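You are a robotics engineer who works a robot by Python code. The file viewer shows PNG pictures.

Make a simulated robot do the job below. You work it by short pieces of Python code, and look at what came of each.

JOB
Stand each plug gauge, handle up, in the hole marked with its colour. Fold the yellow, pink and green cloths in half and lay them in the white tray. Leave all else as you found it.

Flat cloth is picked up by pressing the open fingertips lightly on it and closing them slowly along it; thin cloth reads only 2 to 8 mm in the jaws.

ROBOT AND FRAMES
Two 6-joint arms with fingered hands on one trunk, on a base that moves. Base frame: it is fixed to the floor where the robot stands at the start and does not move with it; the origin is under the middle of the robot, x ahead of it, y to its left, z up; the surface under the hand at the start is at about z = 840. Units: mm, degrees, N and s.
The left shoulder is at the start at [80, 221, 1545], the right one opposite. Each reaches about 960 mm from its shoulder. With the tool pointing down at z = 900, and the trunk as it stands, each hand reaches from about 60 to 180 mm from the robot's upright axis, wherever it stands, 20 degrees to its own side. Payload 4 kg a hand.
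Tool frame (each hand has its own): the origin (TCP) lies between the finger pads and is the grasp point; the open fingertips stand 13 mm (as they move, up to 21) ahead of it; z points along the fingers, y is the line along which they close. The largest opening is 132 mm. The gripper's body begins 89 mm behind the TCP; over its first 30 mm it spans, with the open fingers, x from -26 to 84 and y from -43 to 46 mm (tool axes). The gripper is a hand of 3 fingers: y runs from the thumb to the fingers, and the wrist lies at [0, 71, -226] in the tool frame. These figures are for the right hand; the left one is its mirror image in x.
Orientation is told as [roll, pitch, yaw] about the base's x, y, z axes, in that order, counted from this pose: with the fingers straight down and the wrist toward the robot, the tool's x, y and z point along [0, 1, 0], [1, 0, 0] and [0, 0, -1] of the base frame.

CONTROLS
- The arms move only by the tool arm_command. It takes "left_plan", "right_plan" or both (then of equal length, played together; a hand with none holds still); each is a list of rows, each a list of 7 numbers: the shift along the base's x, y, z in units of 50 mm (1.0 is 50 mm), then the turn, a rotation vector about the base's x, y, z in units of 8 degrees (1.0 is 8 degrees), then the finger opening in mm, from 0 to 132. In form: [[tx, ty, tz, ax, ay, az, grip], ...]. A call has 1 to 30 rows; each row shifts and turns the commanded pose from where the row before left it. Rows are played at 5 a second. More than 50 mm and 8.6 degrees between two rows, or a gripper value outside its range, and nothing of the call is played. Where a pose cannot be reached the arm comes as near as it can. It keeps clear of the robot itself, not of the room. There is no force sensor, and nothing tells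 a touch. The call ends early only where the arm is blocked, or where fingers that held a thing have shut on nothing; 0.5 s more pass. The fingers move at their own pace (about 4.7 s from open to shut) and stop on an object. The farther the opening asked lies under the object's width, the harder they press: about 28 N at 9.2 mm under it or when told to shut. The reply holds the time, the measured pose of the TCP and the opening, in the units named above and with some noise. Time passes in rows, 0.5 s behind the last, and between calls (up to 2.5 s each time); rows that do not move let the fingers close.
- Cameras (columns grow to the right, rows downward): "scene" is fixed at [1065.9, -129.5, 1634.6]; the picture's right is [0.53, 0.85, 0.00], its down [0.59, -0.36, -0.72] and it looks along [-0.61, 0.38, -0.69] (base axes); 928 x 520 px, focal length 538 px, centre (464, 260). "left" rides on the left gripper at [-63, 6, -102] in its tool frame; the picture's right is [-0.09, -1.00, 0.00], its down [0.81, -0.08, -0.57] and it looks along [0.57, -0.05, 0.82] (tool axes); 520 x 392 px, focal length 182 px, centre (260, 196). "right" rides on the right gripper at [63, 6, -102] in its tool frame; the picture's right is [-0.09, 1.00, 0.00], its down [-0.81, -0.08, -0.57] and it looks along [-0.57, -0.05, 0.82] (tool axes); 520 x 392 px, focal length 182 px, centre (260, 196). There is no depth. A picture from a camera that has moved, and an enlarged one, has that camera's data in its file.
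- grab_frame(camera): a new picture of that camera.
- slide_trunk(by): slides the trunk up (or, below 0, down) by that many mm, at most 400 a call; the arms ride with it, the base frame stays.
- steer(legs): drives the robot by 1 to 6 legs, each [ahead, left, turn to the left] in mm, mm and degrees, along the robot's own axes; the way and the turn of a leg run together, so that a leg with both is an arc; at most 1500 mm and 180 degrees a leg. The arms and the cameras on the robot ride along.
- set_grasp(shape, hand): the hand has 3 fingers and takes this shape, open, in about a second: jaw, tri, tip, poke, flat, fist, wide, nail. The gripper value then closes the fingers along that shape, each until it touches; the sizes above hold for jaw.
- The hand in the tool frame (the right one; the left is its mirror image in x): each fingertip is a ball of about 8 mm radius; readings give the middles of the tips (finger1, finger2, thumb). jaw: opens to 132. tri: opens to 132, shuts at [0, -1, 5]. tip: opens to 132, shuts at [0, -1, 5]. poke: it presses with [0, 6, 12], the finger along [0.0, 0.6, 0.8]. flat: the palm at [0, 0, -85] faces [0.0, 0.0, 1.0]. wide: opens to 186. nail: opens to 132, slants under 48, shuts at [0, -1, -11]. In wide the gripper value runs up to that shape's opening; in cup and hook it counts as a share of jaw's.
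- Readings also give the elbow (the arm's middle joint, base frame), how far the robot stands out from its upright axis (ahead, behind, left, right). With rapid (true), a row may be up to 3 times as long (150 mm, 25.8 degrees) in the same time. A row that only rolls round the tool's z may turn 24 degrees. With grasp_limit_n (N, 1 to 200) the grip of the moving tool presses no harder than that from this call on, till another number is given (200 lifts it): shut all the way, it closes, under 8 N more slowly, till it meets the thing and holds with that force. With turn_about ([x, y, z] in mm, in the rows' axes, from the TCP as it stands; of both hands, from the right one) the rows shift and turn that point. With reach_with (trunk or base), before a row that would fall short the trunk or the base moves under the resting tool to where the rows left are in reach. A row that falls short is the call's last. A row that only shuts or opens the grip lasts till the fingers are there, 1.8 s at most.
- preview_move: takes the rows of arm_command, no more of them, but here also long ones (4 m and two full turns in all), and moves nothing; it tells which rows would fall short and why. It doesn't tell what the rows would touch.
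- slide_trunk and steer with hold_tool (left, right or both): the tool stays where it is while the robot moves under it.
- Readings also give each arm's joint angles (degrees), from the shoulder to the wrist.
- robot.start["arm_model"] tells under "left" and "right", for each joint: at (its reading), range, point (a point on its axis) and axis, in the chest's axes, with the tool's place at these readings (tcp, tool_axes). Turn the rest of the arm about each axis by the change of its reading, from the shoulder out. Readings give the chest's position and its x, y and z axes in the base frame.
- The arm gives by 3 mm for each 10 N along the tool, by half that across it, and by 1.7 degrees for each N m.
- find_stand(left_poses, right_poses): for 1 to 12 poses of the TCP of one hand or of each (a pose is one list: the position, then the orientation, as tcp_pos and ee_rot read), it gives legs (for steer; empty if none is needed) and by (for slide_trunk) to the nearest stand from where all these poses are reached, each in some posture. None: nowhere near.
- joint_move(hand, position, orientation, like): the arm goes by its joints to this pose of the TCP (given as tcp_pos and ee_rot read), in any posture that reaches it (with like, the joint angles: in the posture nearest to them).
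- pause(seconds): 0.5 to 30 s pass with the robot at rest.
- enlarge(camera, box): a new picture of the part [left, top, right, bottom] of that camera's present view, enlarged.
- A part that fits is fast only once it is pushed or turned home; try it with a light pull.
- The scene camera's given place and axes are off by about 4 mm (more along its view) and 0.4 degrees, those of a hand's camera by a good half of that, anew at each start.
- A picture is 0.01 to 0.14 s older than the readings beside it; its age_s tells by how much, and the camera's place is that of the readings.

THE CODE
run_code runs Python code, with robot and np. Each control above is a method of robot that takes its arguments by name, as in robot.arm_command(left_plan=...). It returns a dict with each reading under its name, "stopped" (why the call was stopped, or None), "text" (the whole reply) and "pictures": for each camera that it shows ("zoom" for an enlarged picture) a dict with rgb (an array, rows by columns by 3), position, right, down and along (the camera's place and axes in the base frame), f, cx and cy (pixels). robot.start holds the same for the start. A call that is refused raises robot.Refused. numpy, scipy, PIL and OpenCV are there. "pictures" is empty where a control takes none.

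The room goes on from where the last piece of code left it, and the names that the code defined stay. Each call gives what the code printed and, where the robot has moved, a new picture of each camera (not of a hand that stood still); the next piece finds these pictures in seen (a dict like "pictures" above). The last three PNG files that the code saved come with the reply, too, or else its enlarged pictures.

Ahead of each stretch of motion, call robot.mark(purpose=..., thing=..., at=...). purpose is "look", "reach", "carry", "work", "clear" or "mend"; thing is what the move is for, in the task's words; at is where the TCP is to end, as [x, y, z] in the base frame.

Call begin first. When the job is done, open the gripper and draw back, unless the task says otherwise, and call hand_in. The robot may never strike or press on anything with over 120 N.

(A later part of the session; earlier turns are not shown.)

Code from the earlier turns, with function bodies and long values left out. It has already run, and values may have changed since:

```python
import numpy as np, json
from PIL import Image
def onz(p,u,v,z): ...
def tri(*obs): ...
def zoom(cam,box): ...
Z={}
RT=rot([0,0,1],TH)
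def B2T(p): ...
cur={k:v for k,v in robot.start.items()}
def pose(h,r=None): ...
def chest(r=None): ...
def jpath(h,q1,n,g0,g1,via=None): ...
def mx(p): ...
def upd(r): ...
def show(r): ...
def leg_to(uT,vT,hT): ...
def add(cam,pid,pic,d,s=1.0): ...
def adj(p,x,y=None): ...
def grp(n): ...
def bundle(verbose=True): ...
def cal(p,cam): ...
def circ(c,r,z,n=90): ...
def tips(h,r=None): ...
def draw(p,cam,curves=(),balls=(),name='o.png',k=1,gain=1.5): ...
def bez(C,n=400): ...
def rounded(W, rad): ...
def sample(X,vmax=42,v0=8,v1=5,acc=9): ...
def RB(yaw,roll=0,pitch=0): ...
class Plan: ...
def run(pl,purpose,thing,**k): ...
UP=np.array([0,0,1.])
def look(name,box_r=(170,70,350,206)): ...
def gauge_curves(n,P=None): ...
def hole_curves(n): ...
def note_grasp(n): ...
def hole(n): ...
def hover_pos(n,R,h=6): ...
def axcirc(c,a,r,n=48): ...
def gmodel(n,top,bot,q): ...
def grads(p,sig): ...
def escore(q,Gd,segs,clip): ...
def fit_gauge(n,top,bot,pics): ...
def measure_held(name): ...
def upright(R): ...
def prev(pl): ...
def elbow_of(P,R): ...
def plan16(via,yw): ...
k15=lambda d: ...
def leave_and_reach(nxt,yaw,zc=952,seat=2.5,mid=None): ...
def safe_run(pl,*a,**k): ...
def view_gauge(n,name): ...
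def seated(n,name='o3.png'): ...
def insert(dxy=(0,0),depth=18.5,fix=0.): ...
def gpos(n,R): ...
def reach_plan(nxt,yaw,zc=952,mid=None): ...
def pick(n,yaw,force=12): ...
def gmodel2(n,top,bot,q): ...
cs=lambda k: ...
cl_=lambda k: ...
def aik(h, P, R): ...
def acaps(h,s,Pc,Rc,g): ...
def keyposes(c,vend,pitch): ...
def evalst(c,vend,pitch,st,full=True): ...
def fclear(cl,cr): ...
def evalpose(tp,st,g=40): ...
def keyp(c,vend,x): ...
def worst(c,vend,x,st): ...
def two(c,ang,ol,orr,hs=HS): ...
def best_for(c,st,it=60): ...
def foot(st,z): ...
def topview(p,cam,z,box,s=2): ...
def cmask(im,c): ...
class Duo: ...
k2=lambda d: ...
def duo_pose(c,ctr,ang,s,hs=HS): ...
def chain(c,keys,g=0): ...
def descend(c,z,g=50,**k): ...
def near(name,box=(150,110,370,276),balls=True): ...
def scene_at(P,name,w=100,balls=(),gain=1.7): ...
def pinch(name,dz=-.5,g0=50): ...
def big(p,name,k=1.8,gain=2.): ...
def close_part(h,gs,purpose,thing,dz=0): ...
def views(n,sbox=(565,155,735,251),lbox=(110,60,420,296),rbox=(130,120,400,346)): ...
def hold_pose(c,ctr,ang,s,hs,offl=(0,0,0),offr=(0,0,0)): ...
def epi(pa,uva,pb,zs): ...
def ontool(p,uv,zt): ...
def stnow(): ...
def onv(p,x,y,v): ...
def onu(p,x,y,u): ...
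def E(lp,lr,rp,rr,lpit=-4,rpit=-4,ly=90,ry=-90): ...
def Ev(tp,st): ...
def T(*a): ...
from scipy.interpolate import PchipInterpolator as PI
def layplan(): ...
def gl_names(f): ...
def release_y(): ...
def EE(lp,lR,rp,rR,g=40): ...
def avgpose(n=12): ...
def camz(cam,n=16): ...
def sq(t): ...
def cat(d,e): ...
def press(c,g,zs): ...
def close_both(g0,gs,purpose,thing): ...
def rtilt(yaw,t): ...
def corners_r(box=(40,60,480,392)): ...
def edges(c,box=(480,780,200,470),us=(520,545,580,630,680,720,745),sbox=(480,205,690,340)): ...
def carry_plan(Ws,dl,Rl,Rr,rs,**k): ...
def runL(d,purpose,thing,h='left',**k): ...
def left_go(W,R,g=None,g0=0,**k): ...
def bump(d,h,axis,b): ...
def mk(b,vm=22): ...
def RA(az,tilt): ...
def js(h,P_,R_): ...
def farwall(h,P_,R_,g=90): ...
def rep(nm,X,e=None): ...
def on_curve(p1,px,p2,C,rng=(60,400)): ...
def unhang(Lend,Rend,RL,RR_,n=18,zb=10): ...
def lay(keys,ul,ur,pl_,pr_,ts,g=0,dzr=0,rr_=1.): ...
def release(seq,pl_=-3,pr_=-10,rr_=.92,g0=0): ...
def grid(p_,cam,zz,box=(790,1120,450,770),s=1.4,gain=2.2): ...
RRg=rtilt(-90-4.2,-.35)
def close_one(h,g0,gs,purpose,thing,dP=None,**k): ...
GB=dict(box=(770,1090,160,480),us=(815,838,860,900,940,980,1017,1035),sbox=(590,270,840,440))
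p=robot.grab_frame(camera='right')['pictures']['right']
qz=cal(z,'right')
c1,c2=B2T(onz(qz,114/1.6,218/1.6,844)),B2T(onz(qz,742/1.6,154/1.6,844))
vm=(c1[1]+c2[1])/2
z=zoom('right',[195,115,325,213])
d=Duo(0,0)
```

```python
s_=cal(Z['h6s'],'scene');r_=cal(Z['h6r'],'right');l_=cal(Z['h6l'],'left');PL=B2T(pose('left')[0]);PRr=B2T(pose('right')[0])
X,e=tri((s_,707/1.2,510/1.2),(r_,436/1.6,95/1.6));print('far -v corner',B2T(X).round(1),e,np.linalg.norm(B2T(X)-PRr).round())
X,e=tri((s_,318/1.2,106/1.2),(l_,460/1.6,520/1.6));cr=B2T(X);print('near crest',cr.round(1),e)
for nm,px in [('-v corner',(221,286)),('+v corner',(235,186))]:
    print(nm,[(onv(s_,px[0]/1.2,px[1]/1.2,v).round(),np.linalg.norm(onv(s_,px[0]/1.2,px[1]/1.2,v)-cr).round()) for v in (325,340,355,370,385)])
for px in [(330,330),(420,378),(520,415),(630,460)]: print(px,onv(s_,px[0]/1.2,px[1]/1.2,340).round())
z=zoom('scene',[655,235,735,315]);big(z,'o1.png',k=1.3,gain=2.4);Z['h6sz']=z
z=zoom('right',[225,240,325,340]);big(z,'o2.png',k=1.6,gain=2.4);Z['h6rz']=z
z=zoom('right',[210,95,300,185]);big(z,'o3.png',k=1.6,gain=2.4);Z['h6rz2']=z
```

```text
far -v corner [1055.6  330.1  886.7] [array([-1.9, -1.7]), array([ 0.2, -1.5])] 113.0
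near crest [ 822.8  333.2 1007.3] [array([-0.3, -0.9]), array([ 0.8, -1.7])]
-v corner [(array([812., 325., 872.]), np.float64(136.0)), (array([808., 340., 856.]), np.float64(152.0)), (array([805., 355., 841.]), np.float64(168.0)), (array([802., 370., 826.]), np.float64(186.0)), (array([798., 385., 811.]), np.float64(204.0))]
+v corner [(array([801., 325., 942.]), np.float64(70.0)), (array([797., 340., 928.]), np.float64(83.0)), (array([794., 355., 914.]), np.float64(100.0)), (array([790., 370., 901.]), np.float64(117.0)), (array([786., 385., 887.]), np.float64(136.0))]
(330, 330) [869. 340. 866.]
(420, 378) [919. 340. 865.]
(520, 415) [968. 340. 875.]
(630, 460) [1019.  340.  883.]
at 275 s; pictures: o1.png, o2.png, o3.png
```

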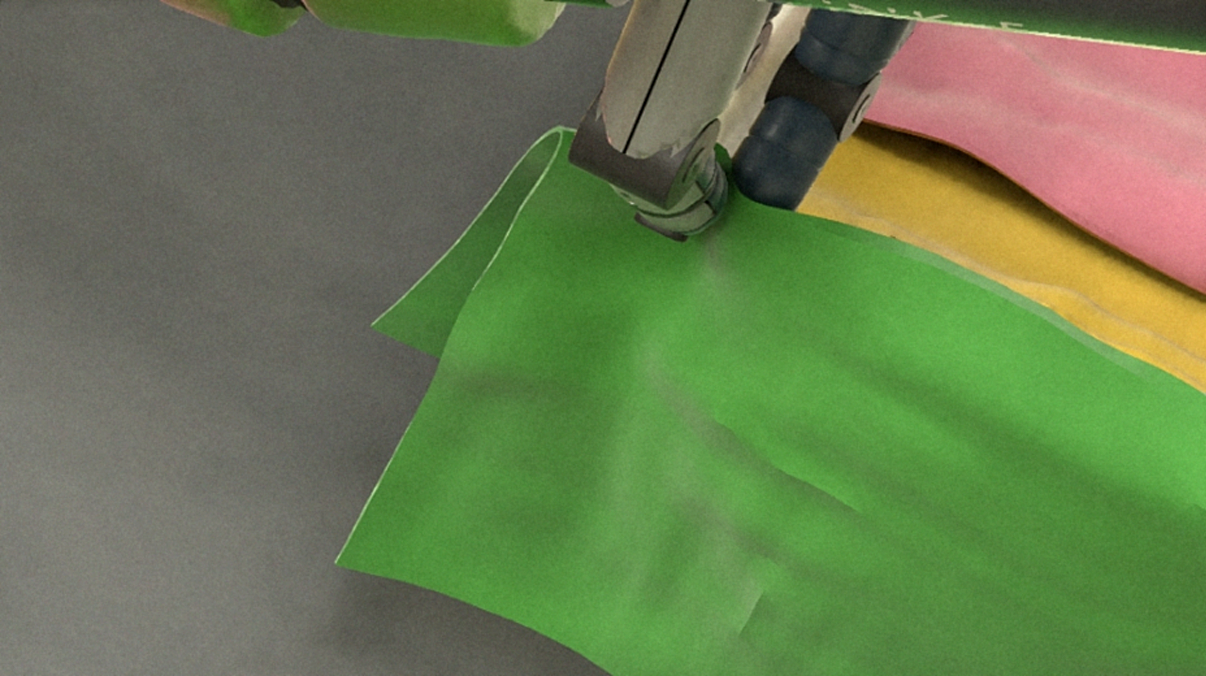

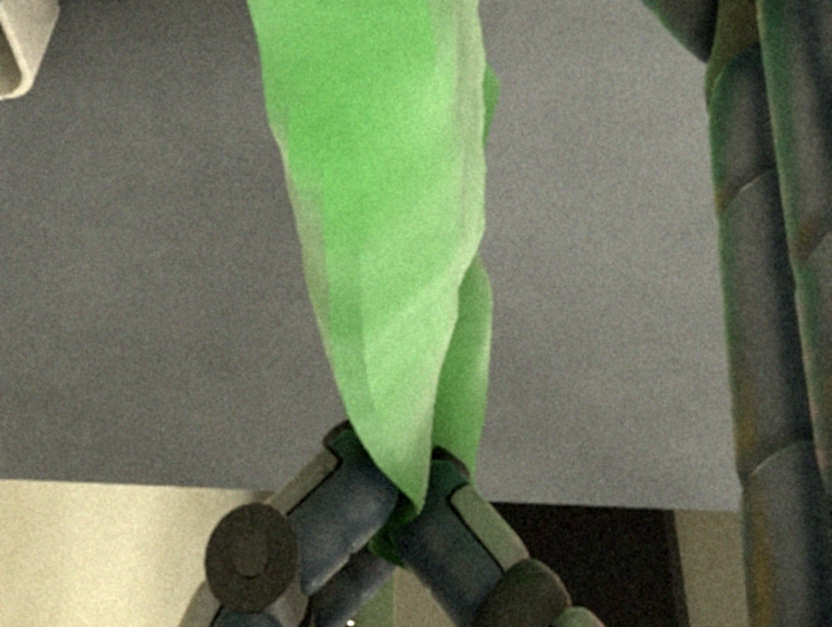

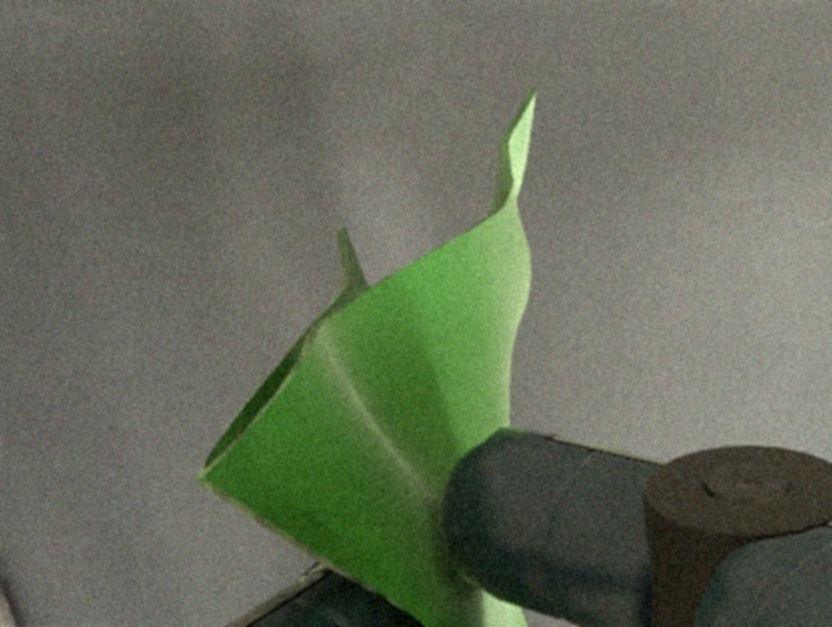

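```python
d=Duo(0,0)
d.go({'left':[T(856,420,1034),T(878,690,1034),T(878,722,1003)],'right':[T(1031.5,412,1008),T(1053.5,687,1008),T(1053.5,720,976)]},{'left':RB(90,27,-4),'right':RB(-90,23,-9)},rad=45,rs=(0,.75),vmax=34,v0=6,v1=3,acc=5)
print(d.check(),d.prev(),[round(float(np.linalg.norm(a-b)),1) for a,b in zip(d.pl['left'].P,d.pl['right'].P)])
print([farwall('right',B2T(p),R_,10) for p,R_ in zip(d.pl['right'].P,d.pl['right'].R)])
for h in('left','right'): print(h,[tuple(int(x) for x in B2T(p).round()) for p in d.pl[h].P])
```

```text
{'n': 18, 'steps': [array([32.7,  2.4]), array([33.1,  2.2])], 'lj6': (21, 12), 'arms': (26, 0), 'wall': (16, 18)} ['every row is in reach'] [177.7, 177.7, 177.6, 177.5, 177.5, 177.6, 177.7, 177.7, 177.6, 177.6, 177.6, 177.6, 177.5, 177.5, 177.5, 177.6, 177.6, 177.6, 177.6]
[31, 31, 30, 29, 28, 26, 25, 23, 22, 20, 19, 17, 15, 14, 12, 12, 12, 12, 12]
left [(846, 345, 1003), (847, 350, 1005), (848, 360, 1009), (850, 374, 1015), (852, 393, 1022), (855, 417, 1029), (858, 446, 1033), (861, 479, 1034), (863, 511, 1034), (866, 544, 1034), (869, 577, 1034), (871, 609, 1034), (874, 641, 1034), (876, 668, 1032), (877, 689, 1025), (878, 704, 1017), (878, 714, 1010), (878, 720, 1005), (878, 722, 1003)]
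right [(1023, 335, 995), (1024, 340, 996), (1025, 351, 998), (1026, 366, 1000), (1029, 386, 1003), (1031, 411, 1006), (1034, 441, 1008), (1036, 474, 1008), (1039, 507, 1008), (1042, 540, 1008), (1044, 573, 1008), (1047, 606, 1008), (1050, 638, 1008), (1052, 665, 1006), (1053, 687, 999), (1053, 702, 991), (1053, 712, 983), (1053, 718, 978), (1054, 720, 976)]
at 275 s; pictures: scene
```

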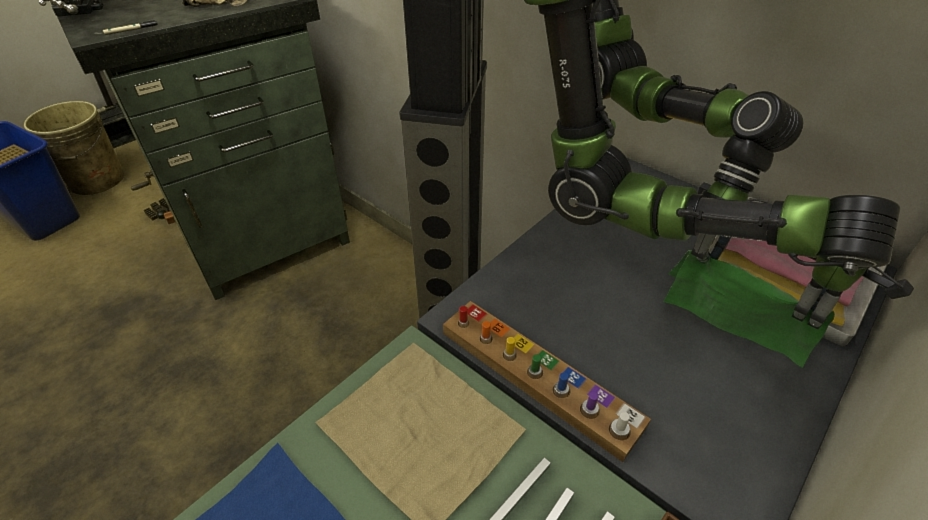

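```python
r=d.run('carry','green cloth')
views('h7',(698,150,928,279),(130,40,390,236),(130,60,390,256))
```

```text
carry green cloth t 279.5 stop None chest [286.4, 448.8, 1514.9]
  left T [ 877.6  722.3 1003.2] err [-0.4  0.3  0.2] [-0.1  0.2  0.1] w 4.1 [[-11.7, 7.0, 3.9], [12.2, 6.7, 4.6], [0.5, -7.4, 1.9]]
  right T [1054.   720.2  976.1] err [0.5 0.2 0.1] [ 0.1  0.  -0. ] w 4.6 [[11.6, 8.2, 4.6], [-12.3, 7.6, 4.1], [0.2, -7.7, 3.1]]
at 279 s; pictures: scene, right, left, o1.png, o2.png, o3.png
```

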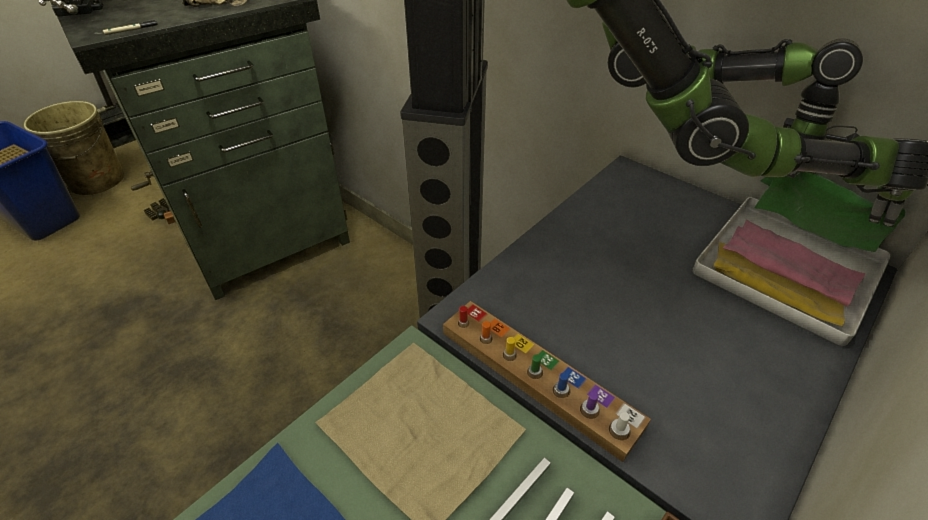

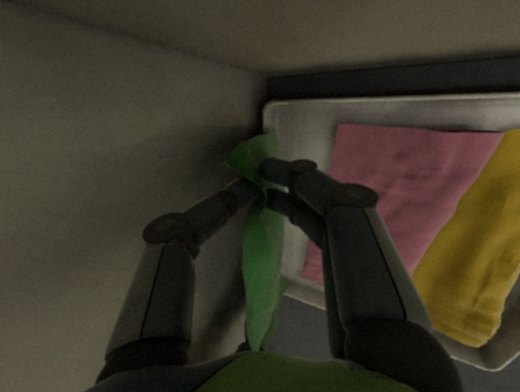

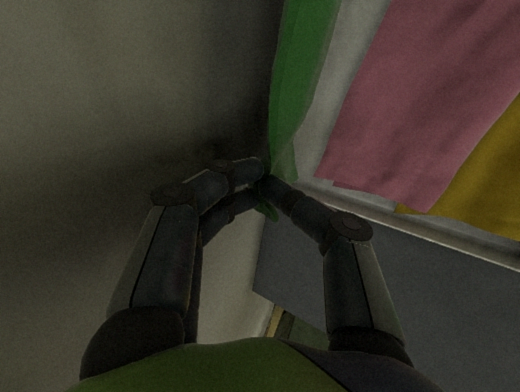

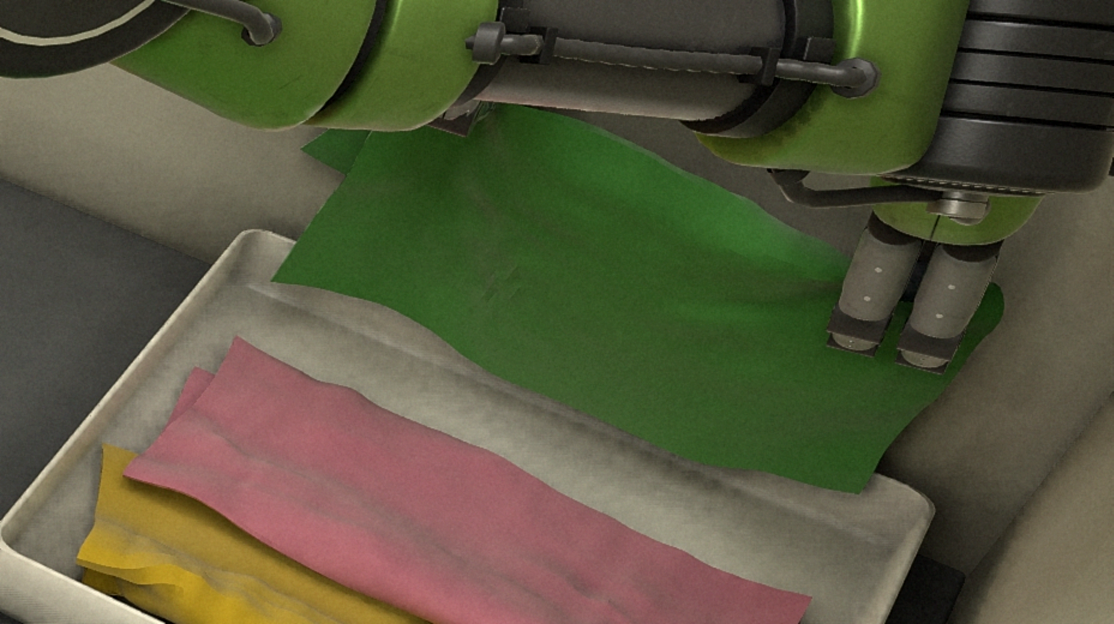

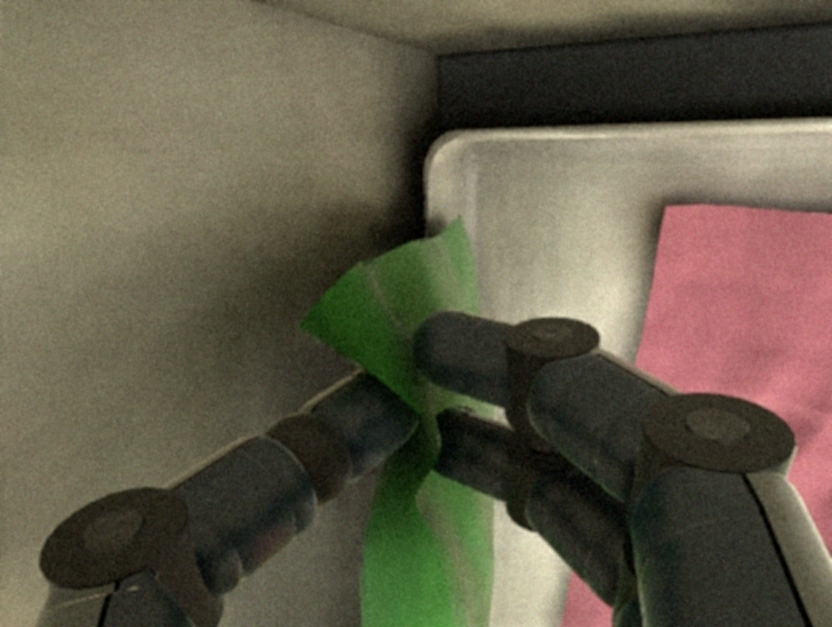

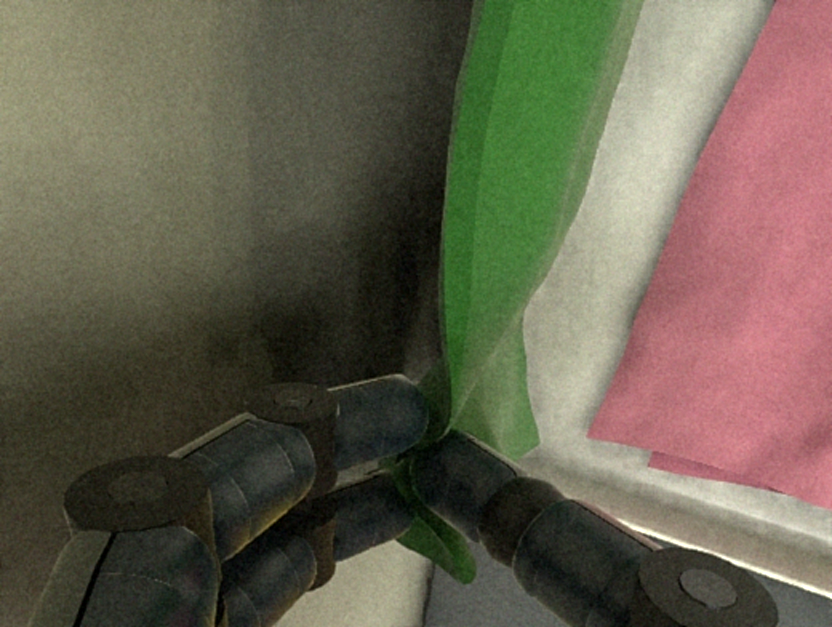

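```python
s_=cal(Z['h7s'],'scene');r_=cal(Z['h7r'],'right');l_=cal(Z['h7l'],'left');PL=B2T(pose('left')[0]);PRr=B2T(pose('right')[0])
X,e=tri((s_,860/1.2,493/1.2),(r_,460/1.6,213/1.6));print('far bottom corner',B2T(X).round(1),e,np.linalg.norm(B2T(X)-PRr).round())
X,e=tri((s_,271/1.2,281/1.2),(l_,540/1.6,443/1.6));cb=B2T(X);print('near bottom corner',cb.round(1),e)
Pl_,Rl_=pose('left');cr=B2T(Pl_+Rl_@(RB(87,6,-1).T@(T(822.8,333.2,1007.3)-T(845.8,345.2,1002.9))));print('crest',cr.round(1),np.linalg.norm(cb-cr).round(1))
print('top corner',[(onv(s_,301/1.2,148/1.2,v).round(),np.linalg.norm(onv(s_,301/1.2,148/1.2,v)-cr).round()) for v in (730,745,760,775)])
for px in [(380,305),(470,362),(600,420),(700,463),(780,477)]: print(px,[onv(s_,px[0]/1.2,px[1]/1.2,v).round() for v in (720,735)])
print('pink top',B2T(onz(l_,588/1.6,437/1.6,849)).round(1),B2T(onz(l_,649/1.6,467/1.6,847)).round(1),tri((s_,236/1.2,336/1.2),(l_,588/1.6,437/1.6))[0]@RT,tri((s_,196/1.2,367/1.2),(l_,649/1.6,467/1.6))[0]@RT)
```

```text
far bottom corner [1080.2  751.1  867.6] [array([0.7, 0.5]), array([-0.2,  0.7])] 116.0
near bottom corner [835.2 722.9 874.7] [array([-0.2, -0.3]), array([ 0.2, -0.3])]
crest [ 855.4  708.3 1001.4] 129.1
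top corner [(array([822., 730., 941.]), np.float64(73.0)), (array([820., 745., 932.]), np.float64(86.0)), (array([818., 760., 923.]), np.float64(101.0)), (array([816., 775., 914.]), np.float64(117.0))]
(380, 305) [array([882., 720., 886.]), array([880., 735., 876.])]
(470, 362) [array([925., 720., 876.]), array([924., 735., 866.])]
(600, 420) [array([981., 720., 873.]), array([981., 735., 864.])]
(700, 463) [array([1022.,  720.,  872.]), array([1023.,  735.,  862.])]
(780, 477) [array([1050.,  720.,  881.]), array([1051.,  735.,  871.])]
pink top [833.2 707.4 849. ] [827.1 678.7 847. ] [833.6 707.3 850. ] [826.9 678.7 845.6]
at 279 s; pictures: none, as the robot has not moved
```

```python
KL=np.array([(877.6,722.3,1003.2,27),(878,716,987,28),(877,711,972,29),(875,692,955,30),(873,668,930,31),(871,645,905,32),(869.5,630,890,32),(869,623,884,32)])
KR=np.array([(720.2,976.1,23),(703,972,24),(689,957,25),(675,943,26),(657,922,27),(639,902,28),(626,889,28),(619,884,28)])
fl=PI(range(8),KL);fr=PI(range(8),KR);d=Duo(0,0)
for t in [.3,.8,1.4,2,2.6,3.2,3.8,4.4,5,5.7,6.4,7]:
    a=fl(t);b=fr(t);du=np.sqrt(177.8**2-(a[1]-b[0])**2-(a[2]-b[1])**2)
    d.add('left',T(*a[:3]),RB(90,a[3],-4),0);d.add('right',T(a[0]+du,b[0],b[1]),RB(-90,b[2],-9),0)
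print(d.check(),[farwall('right',B2T(p),R_,10) for p,R_ in zip(d.pl['right'].P,d.pl['right'].R)])
r=d.run('carry','green cloth')
views('h8',(678,170,928,311),(100,20,420,261),(100,40,420,281))
```

```text
{'n': 12, 'steps': [array([21.5,  0.7]), array([17.1,  0.7])], 'lj6': (32, 0), 'arms': (34, 0), 'wall': (16, 0)} [11, 11, 10, 11, 12, 13, 13, 14, 15, 16, 17, 17, 18]
carry green cloth t 282.3 stop None chest [286.5, 447.8, 1514.9]
  left T [869.6 622.8 884.4] err [ 0.6 -0.2  0.4] [-0.1 -0.2 -0.4] w 4.1 [[-11.7, 7.0, 3.9], [12.2, 6.7, 4.6], [0.5, -7.4, 1.9]]
  right T [1046.1  618.4  884.6] err [-0.7 -0.6  0.6] [-0.3 -0.1 -0.2] w 4.6 [[11.6, 8.2, 4.6], [-12.3, 7.6, 4.1], [0.2, -7.7, 3.1]]
at 282 s; pictures: scene, right, left, o1.png, o2.png, o3.png
```

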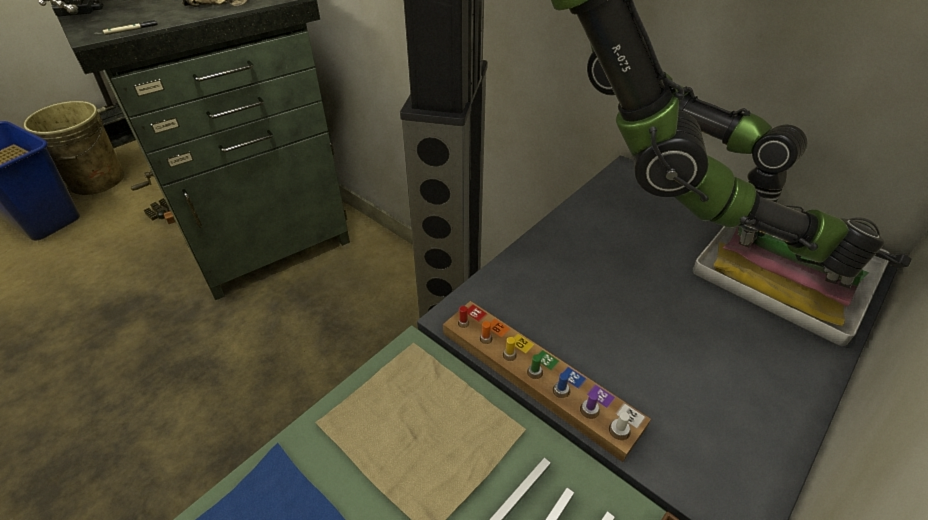

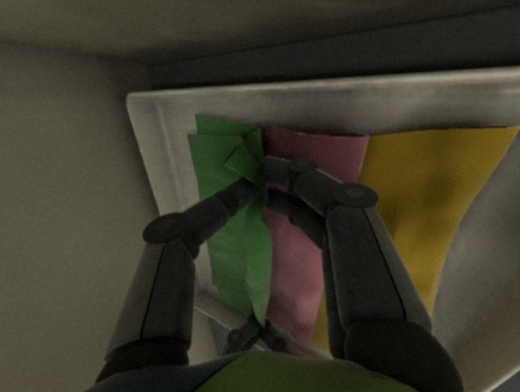

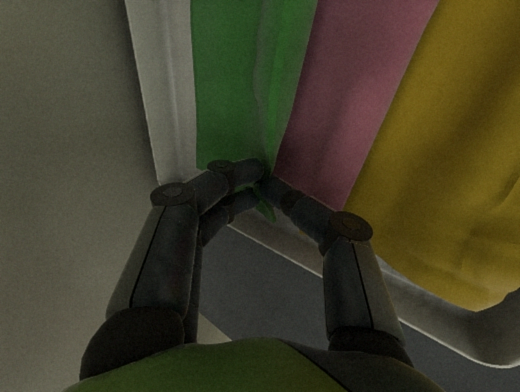

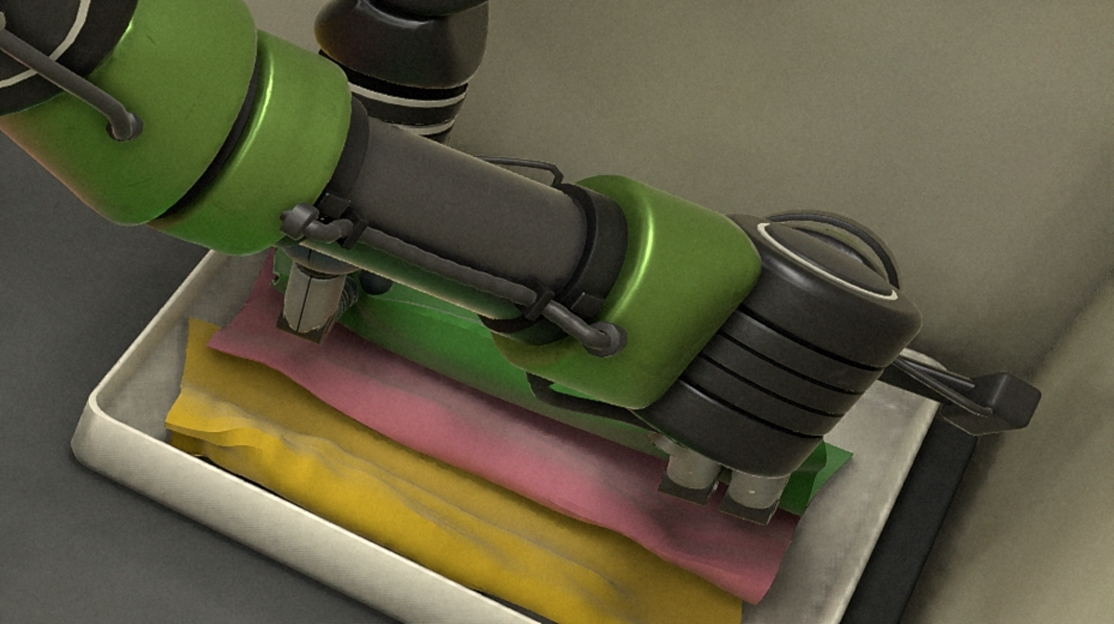

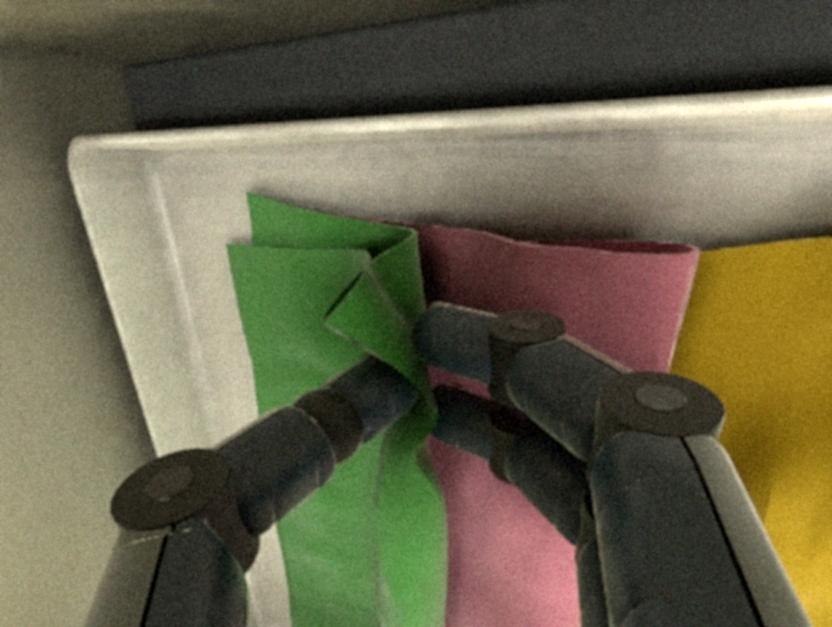

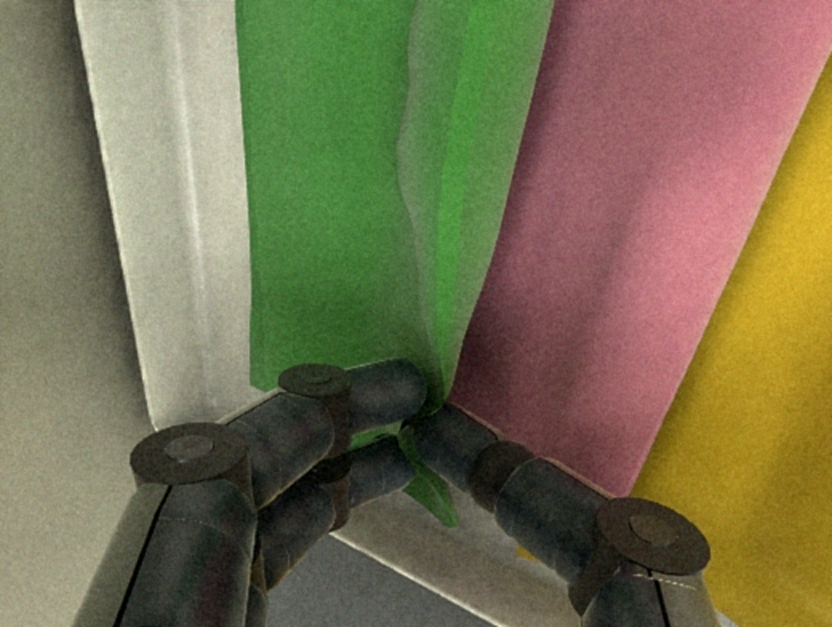

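```python
r_=cal(Z['h8r'],'right');l_=cal(Z['h8l'],'left')
print('far bottom',B2T(onz(r_,248/1.6,193/1.6,847)).round(1),'far top',B2T(onz(r_,228/1.6,244/1.6,848)).round(1))
z=zoom('left',[170,130,290,220]);big(z,'o1.png',k=1.8,gain=3.2);Z['h8lz']=z
z=zoom('right',[170,220,290,340]);big(z,'o2.png',k=1.8,gain=3.);Z['h8rz']=z
Image.fromarray(np.hstack([grid(Z['h8r'],'right',848,s=1.8,gain=2.5),grid(Z['h8l'],'left',848,s=1.8,gain=2.8)])).save('o3.png')
```

```text
far bottom [1088.3  706.2  847. ] far top [1070.5  720.   848. ]
at 282 s; pictures: o1.png, o2.png, o3.png
```

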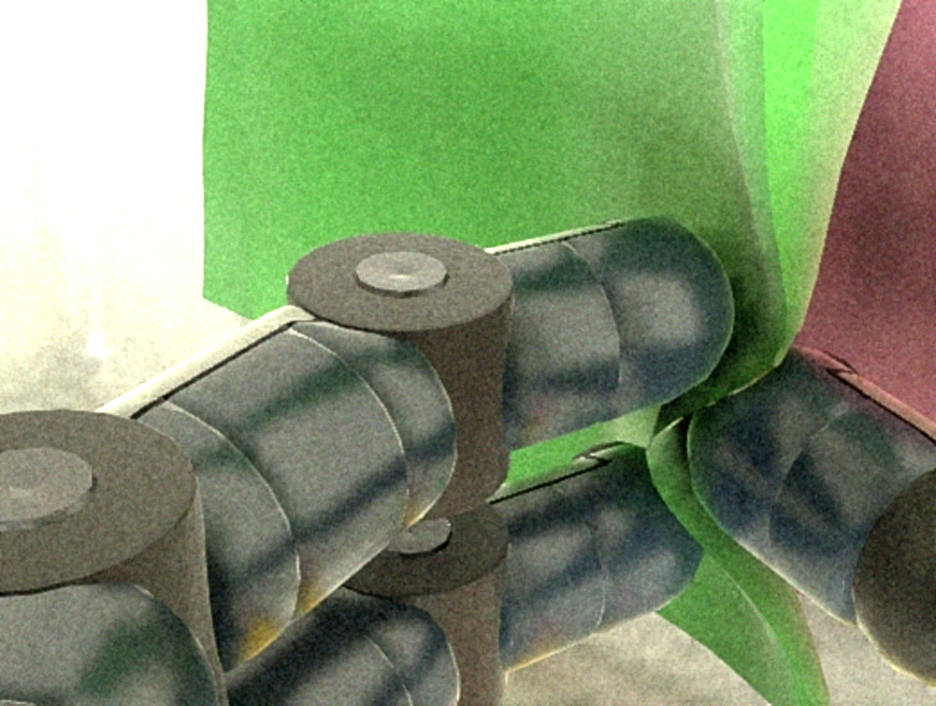

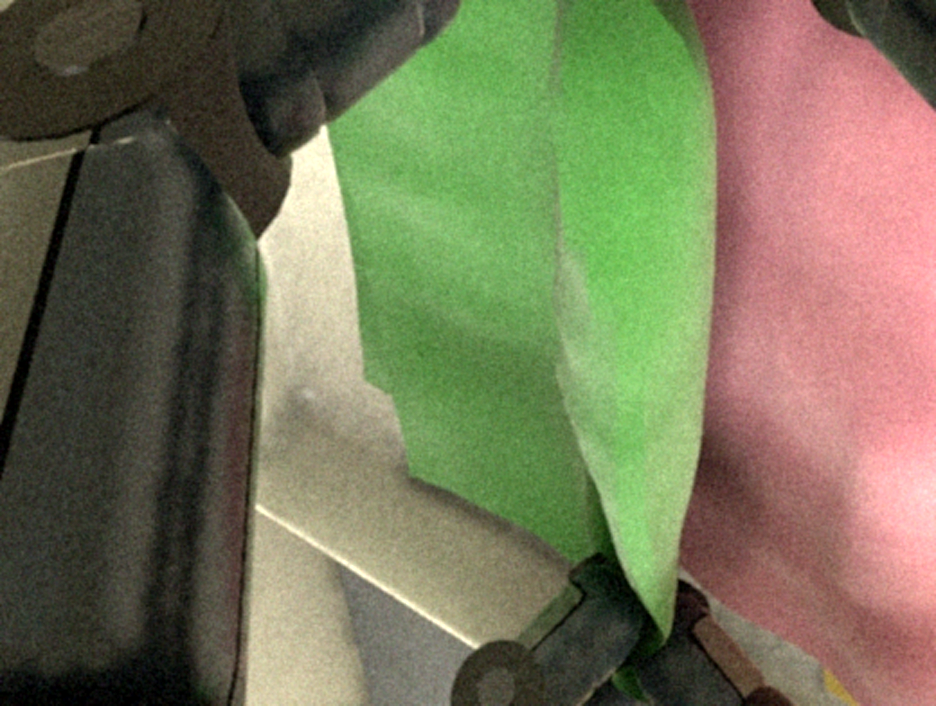

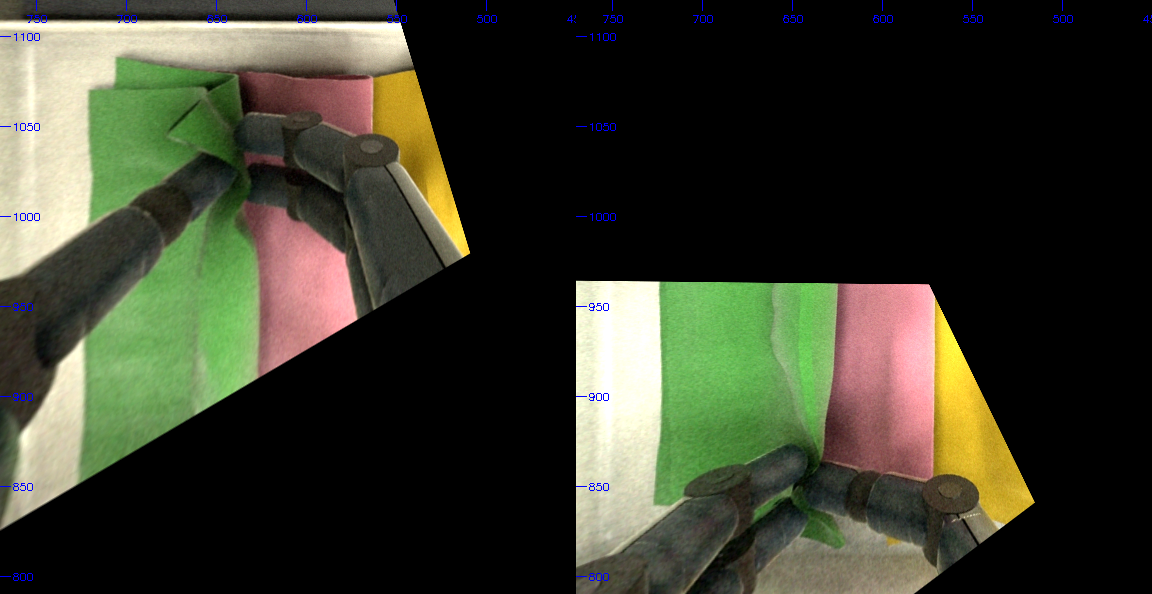

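```python
seq=[(0,-2,0,33,7),(0,-4,0,34,13),(0,-5,1,33,19),(0,-6,2.5,31,25),(0,-7,4.5,29,31),(0,-8,7,26,37),(0,-9,10,23,43),(0,-10,14,21,49),(0,-11,21,19,55),(0,-12,33,17,60),(-1,-14,50,15,62),(-3,-18,68,14,62),(-5,-23,80,13,62),(-6,-26,85,13,62)]
d=release(seq,pl_=-4,pr_=-9,rr_=.93);print(d.check());r=d.run('clear','green cloth')
views('h9',(678,170,928,311),(60,0,460,301),(60,0,460,301))
```

```text
{'n': 14, 'steps': [array([18.5,  3. ]), array([18.5,  2.8])], 'arms': (34, 14)}
clear green cloth t 285.8 stop None chest [286.2, 448.2, 1514.9]
  left T [863.3 596.6 968.9] err [-0.2 -0.2 -0.5] [0.3 0.3 0.4] w 61.2 [[-11.7, 37.6, 4.6], [11.8, 37.9, 4.6], [0.0, -39.7, 4.0]]
  right T [1040.1  592.   969.4] err [ 0.  -0.4 -0.2] [0.2 0.3 0.3] w 61.6 [[12.6, 38.6, 5.2], [-11.8, 39.6, 4.9], [-0.3, -40.0, 4.3]]
at 286 s; pictures: scene, right, left, o1.png, o2.png, o3.png
```

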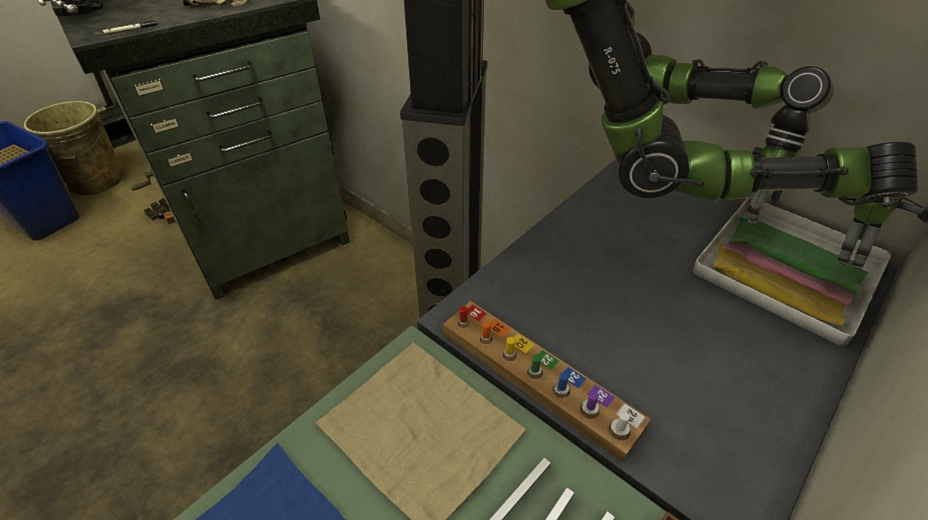

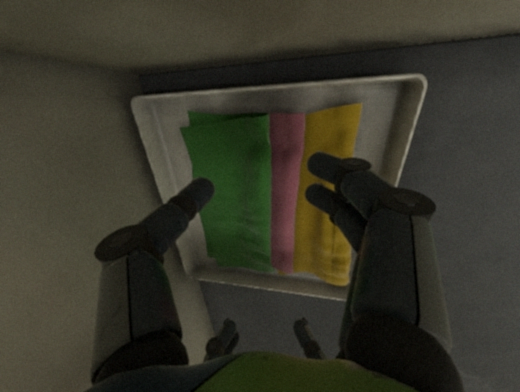

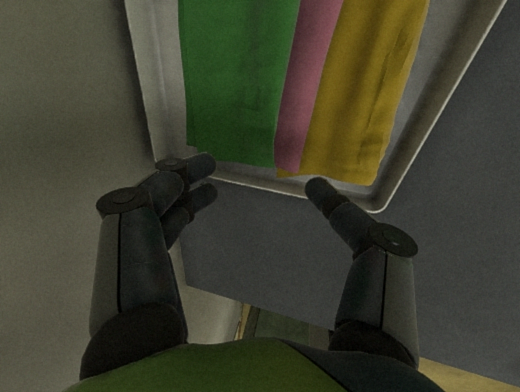

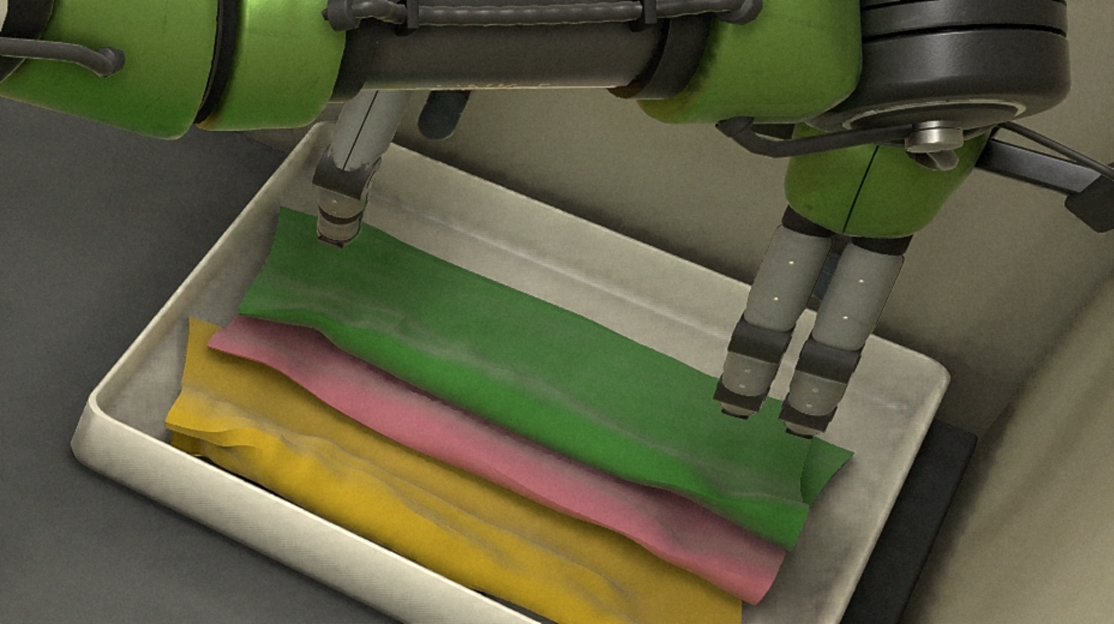

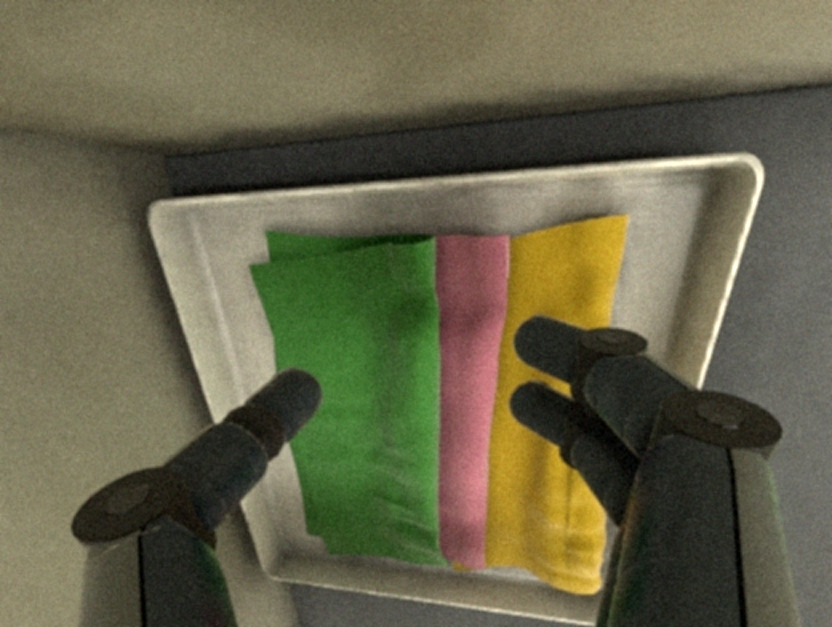

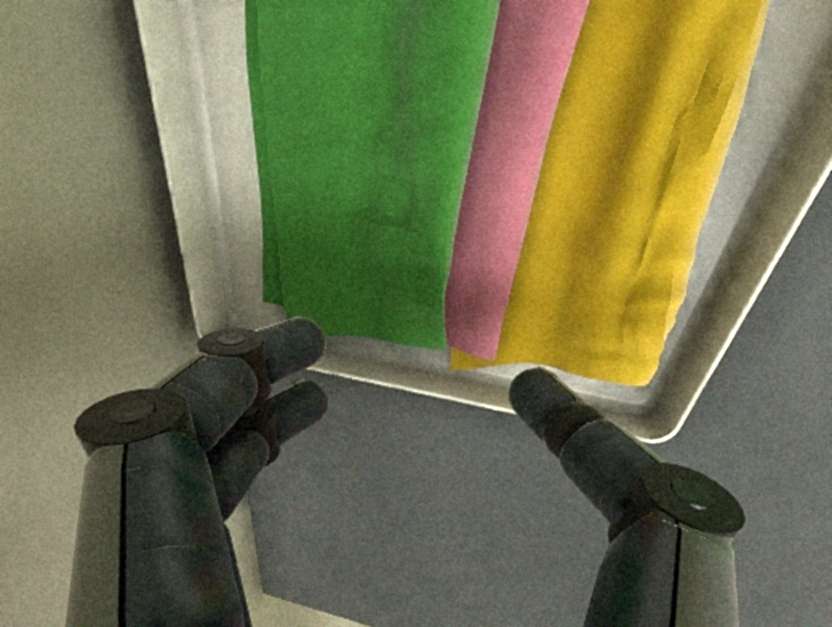

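```python
Image.fromarray(np.hstack([grid(Z['h9s'],'scene',852),grid(Z['h9r'],'right',852),grid(Z['h9l'],'left',852)])).save('o3.png')
d=Duo(62,62)
d.go({'left':[T(800,570,1000),T(640,490,1000)],'right':[T(975,545,1000),T(810,380,1000)]},{'left':RB(90,8,-10),'right':RB(-90,6,-10)},rad=60,vmax=40,v0=8,v1=6,acc=10)
print(d.check());r=d.run('clear','cloths')
z=zoom('scene',[685,185,905,350]);big(z,'o1.png',k=1.5,gain=2.0);Z['fin_t']=z
z=zoom('scene',[430,280,670,470]);big(z,'o2.png',k=1.6,gain=1.8);Z['fin_g']=z
```

```text
{'n': 12, 'steps': [array([30.1,  1. ]), array([37.8,  0.6])], 'lj6': (33, 5), 'lq4': (34, 12), 'rq4': (33, 12), 'arms': (33, 2)}
clear cloths t 289.2 stop None chest [283.7, 445.9, 1514.9]
  left T [ 639.9  490.2 1000.5] err [-0.1  0.2  0.5] [-0.3  0.  -0.1] w 61.2 [[-11.7, 37.6, 4.6], [11.8, 37.9, 4.6], [0.0, -39.7, 4.0]]
  right T [ 809.2  379.9 1000.6] err [-0.8 -0.1  0.6] [ 0.3 -0.2  0.1] w 61.6 [[12.6, 38.6, 5.2], [-11.8, 39.6, 4.9], [-0.3, -40.0, 4.3]]
at 289 s; pictures: scene, right, left, o3.png, o1.png, o2.png
```

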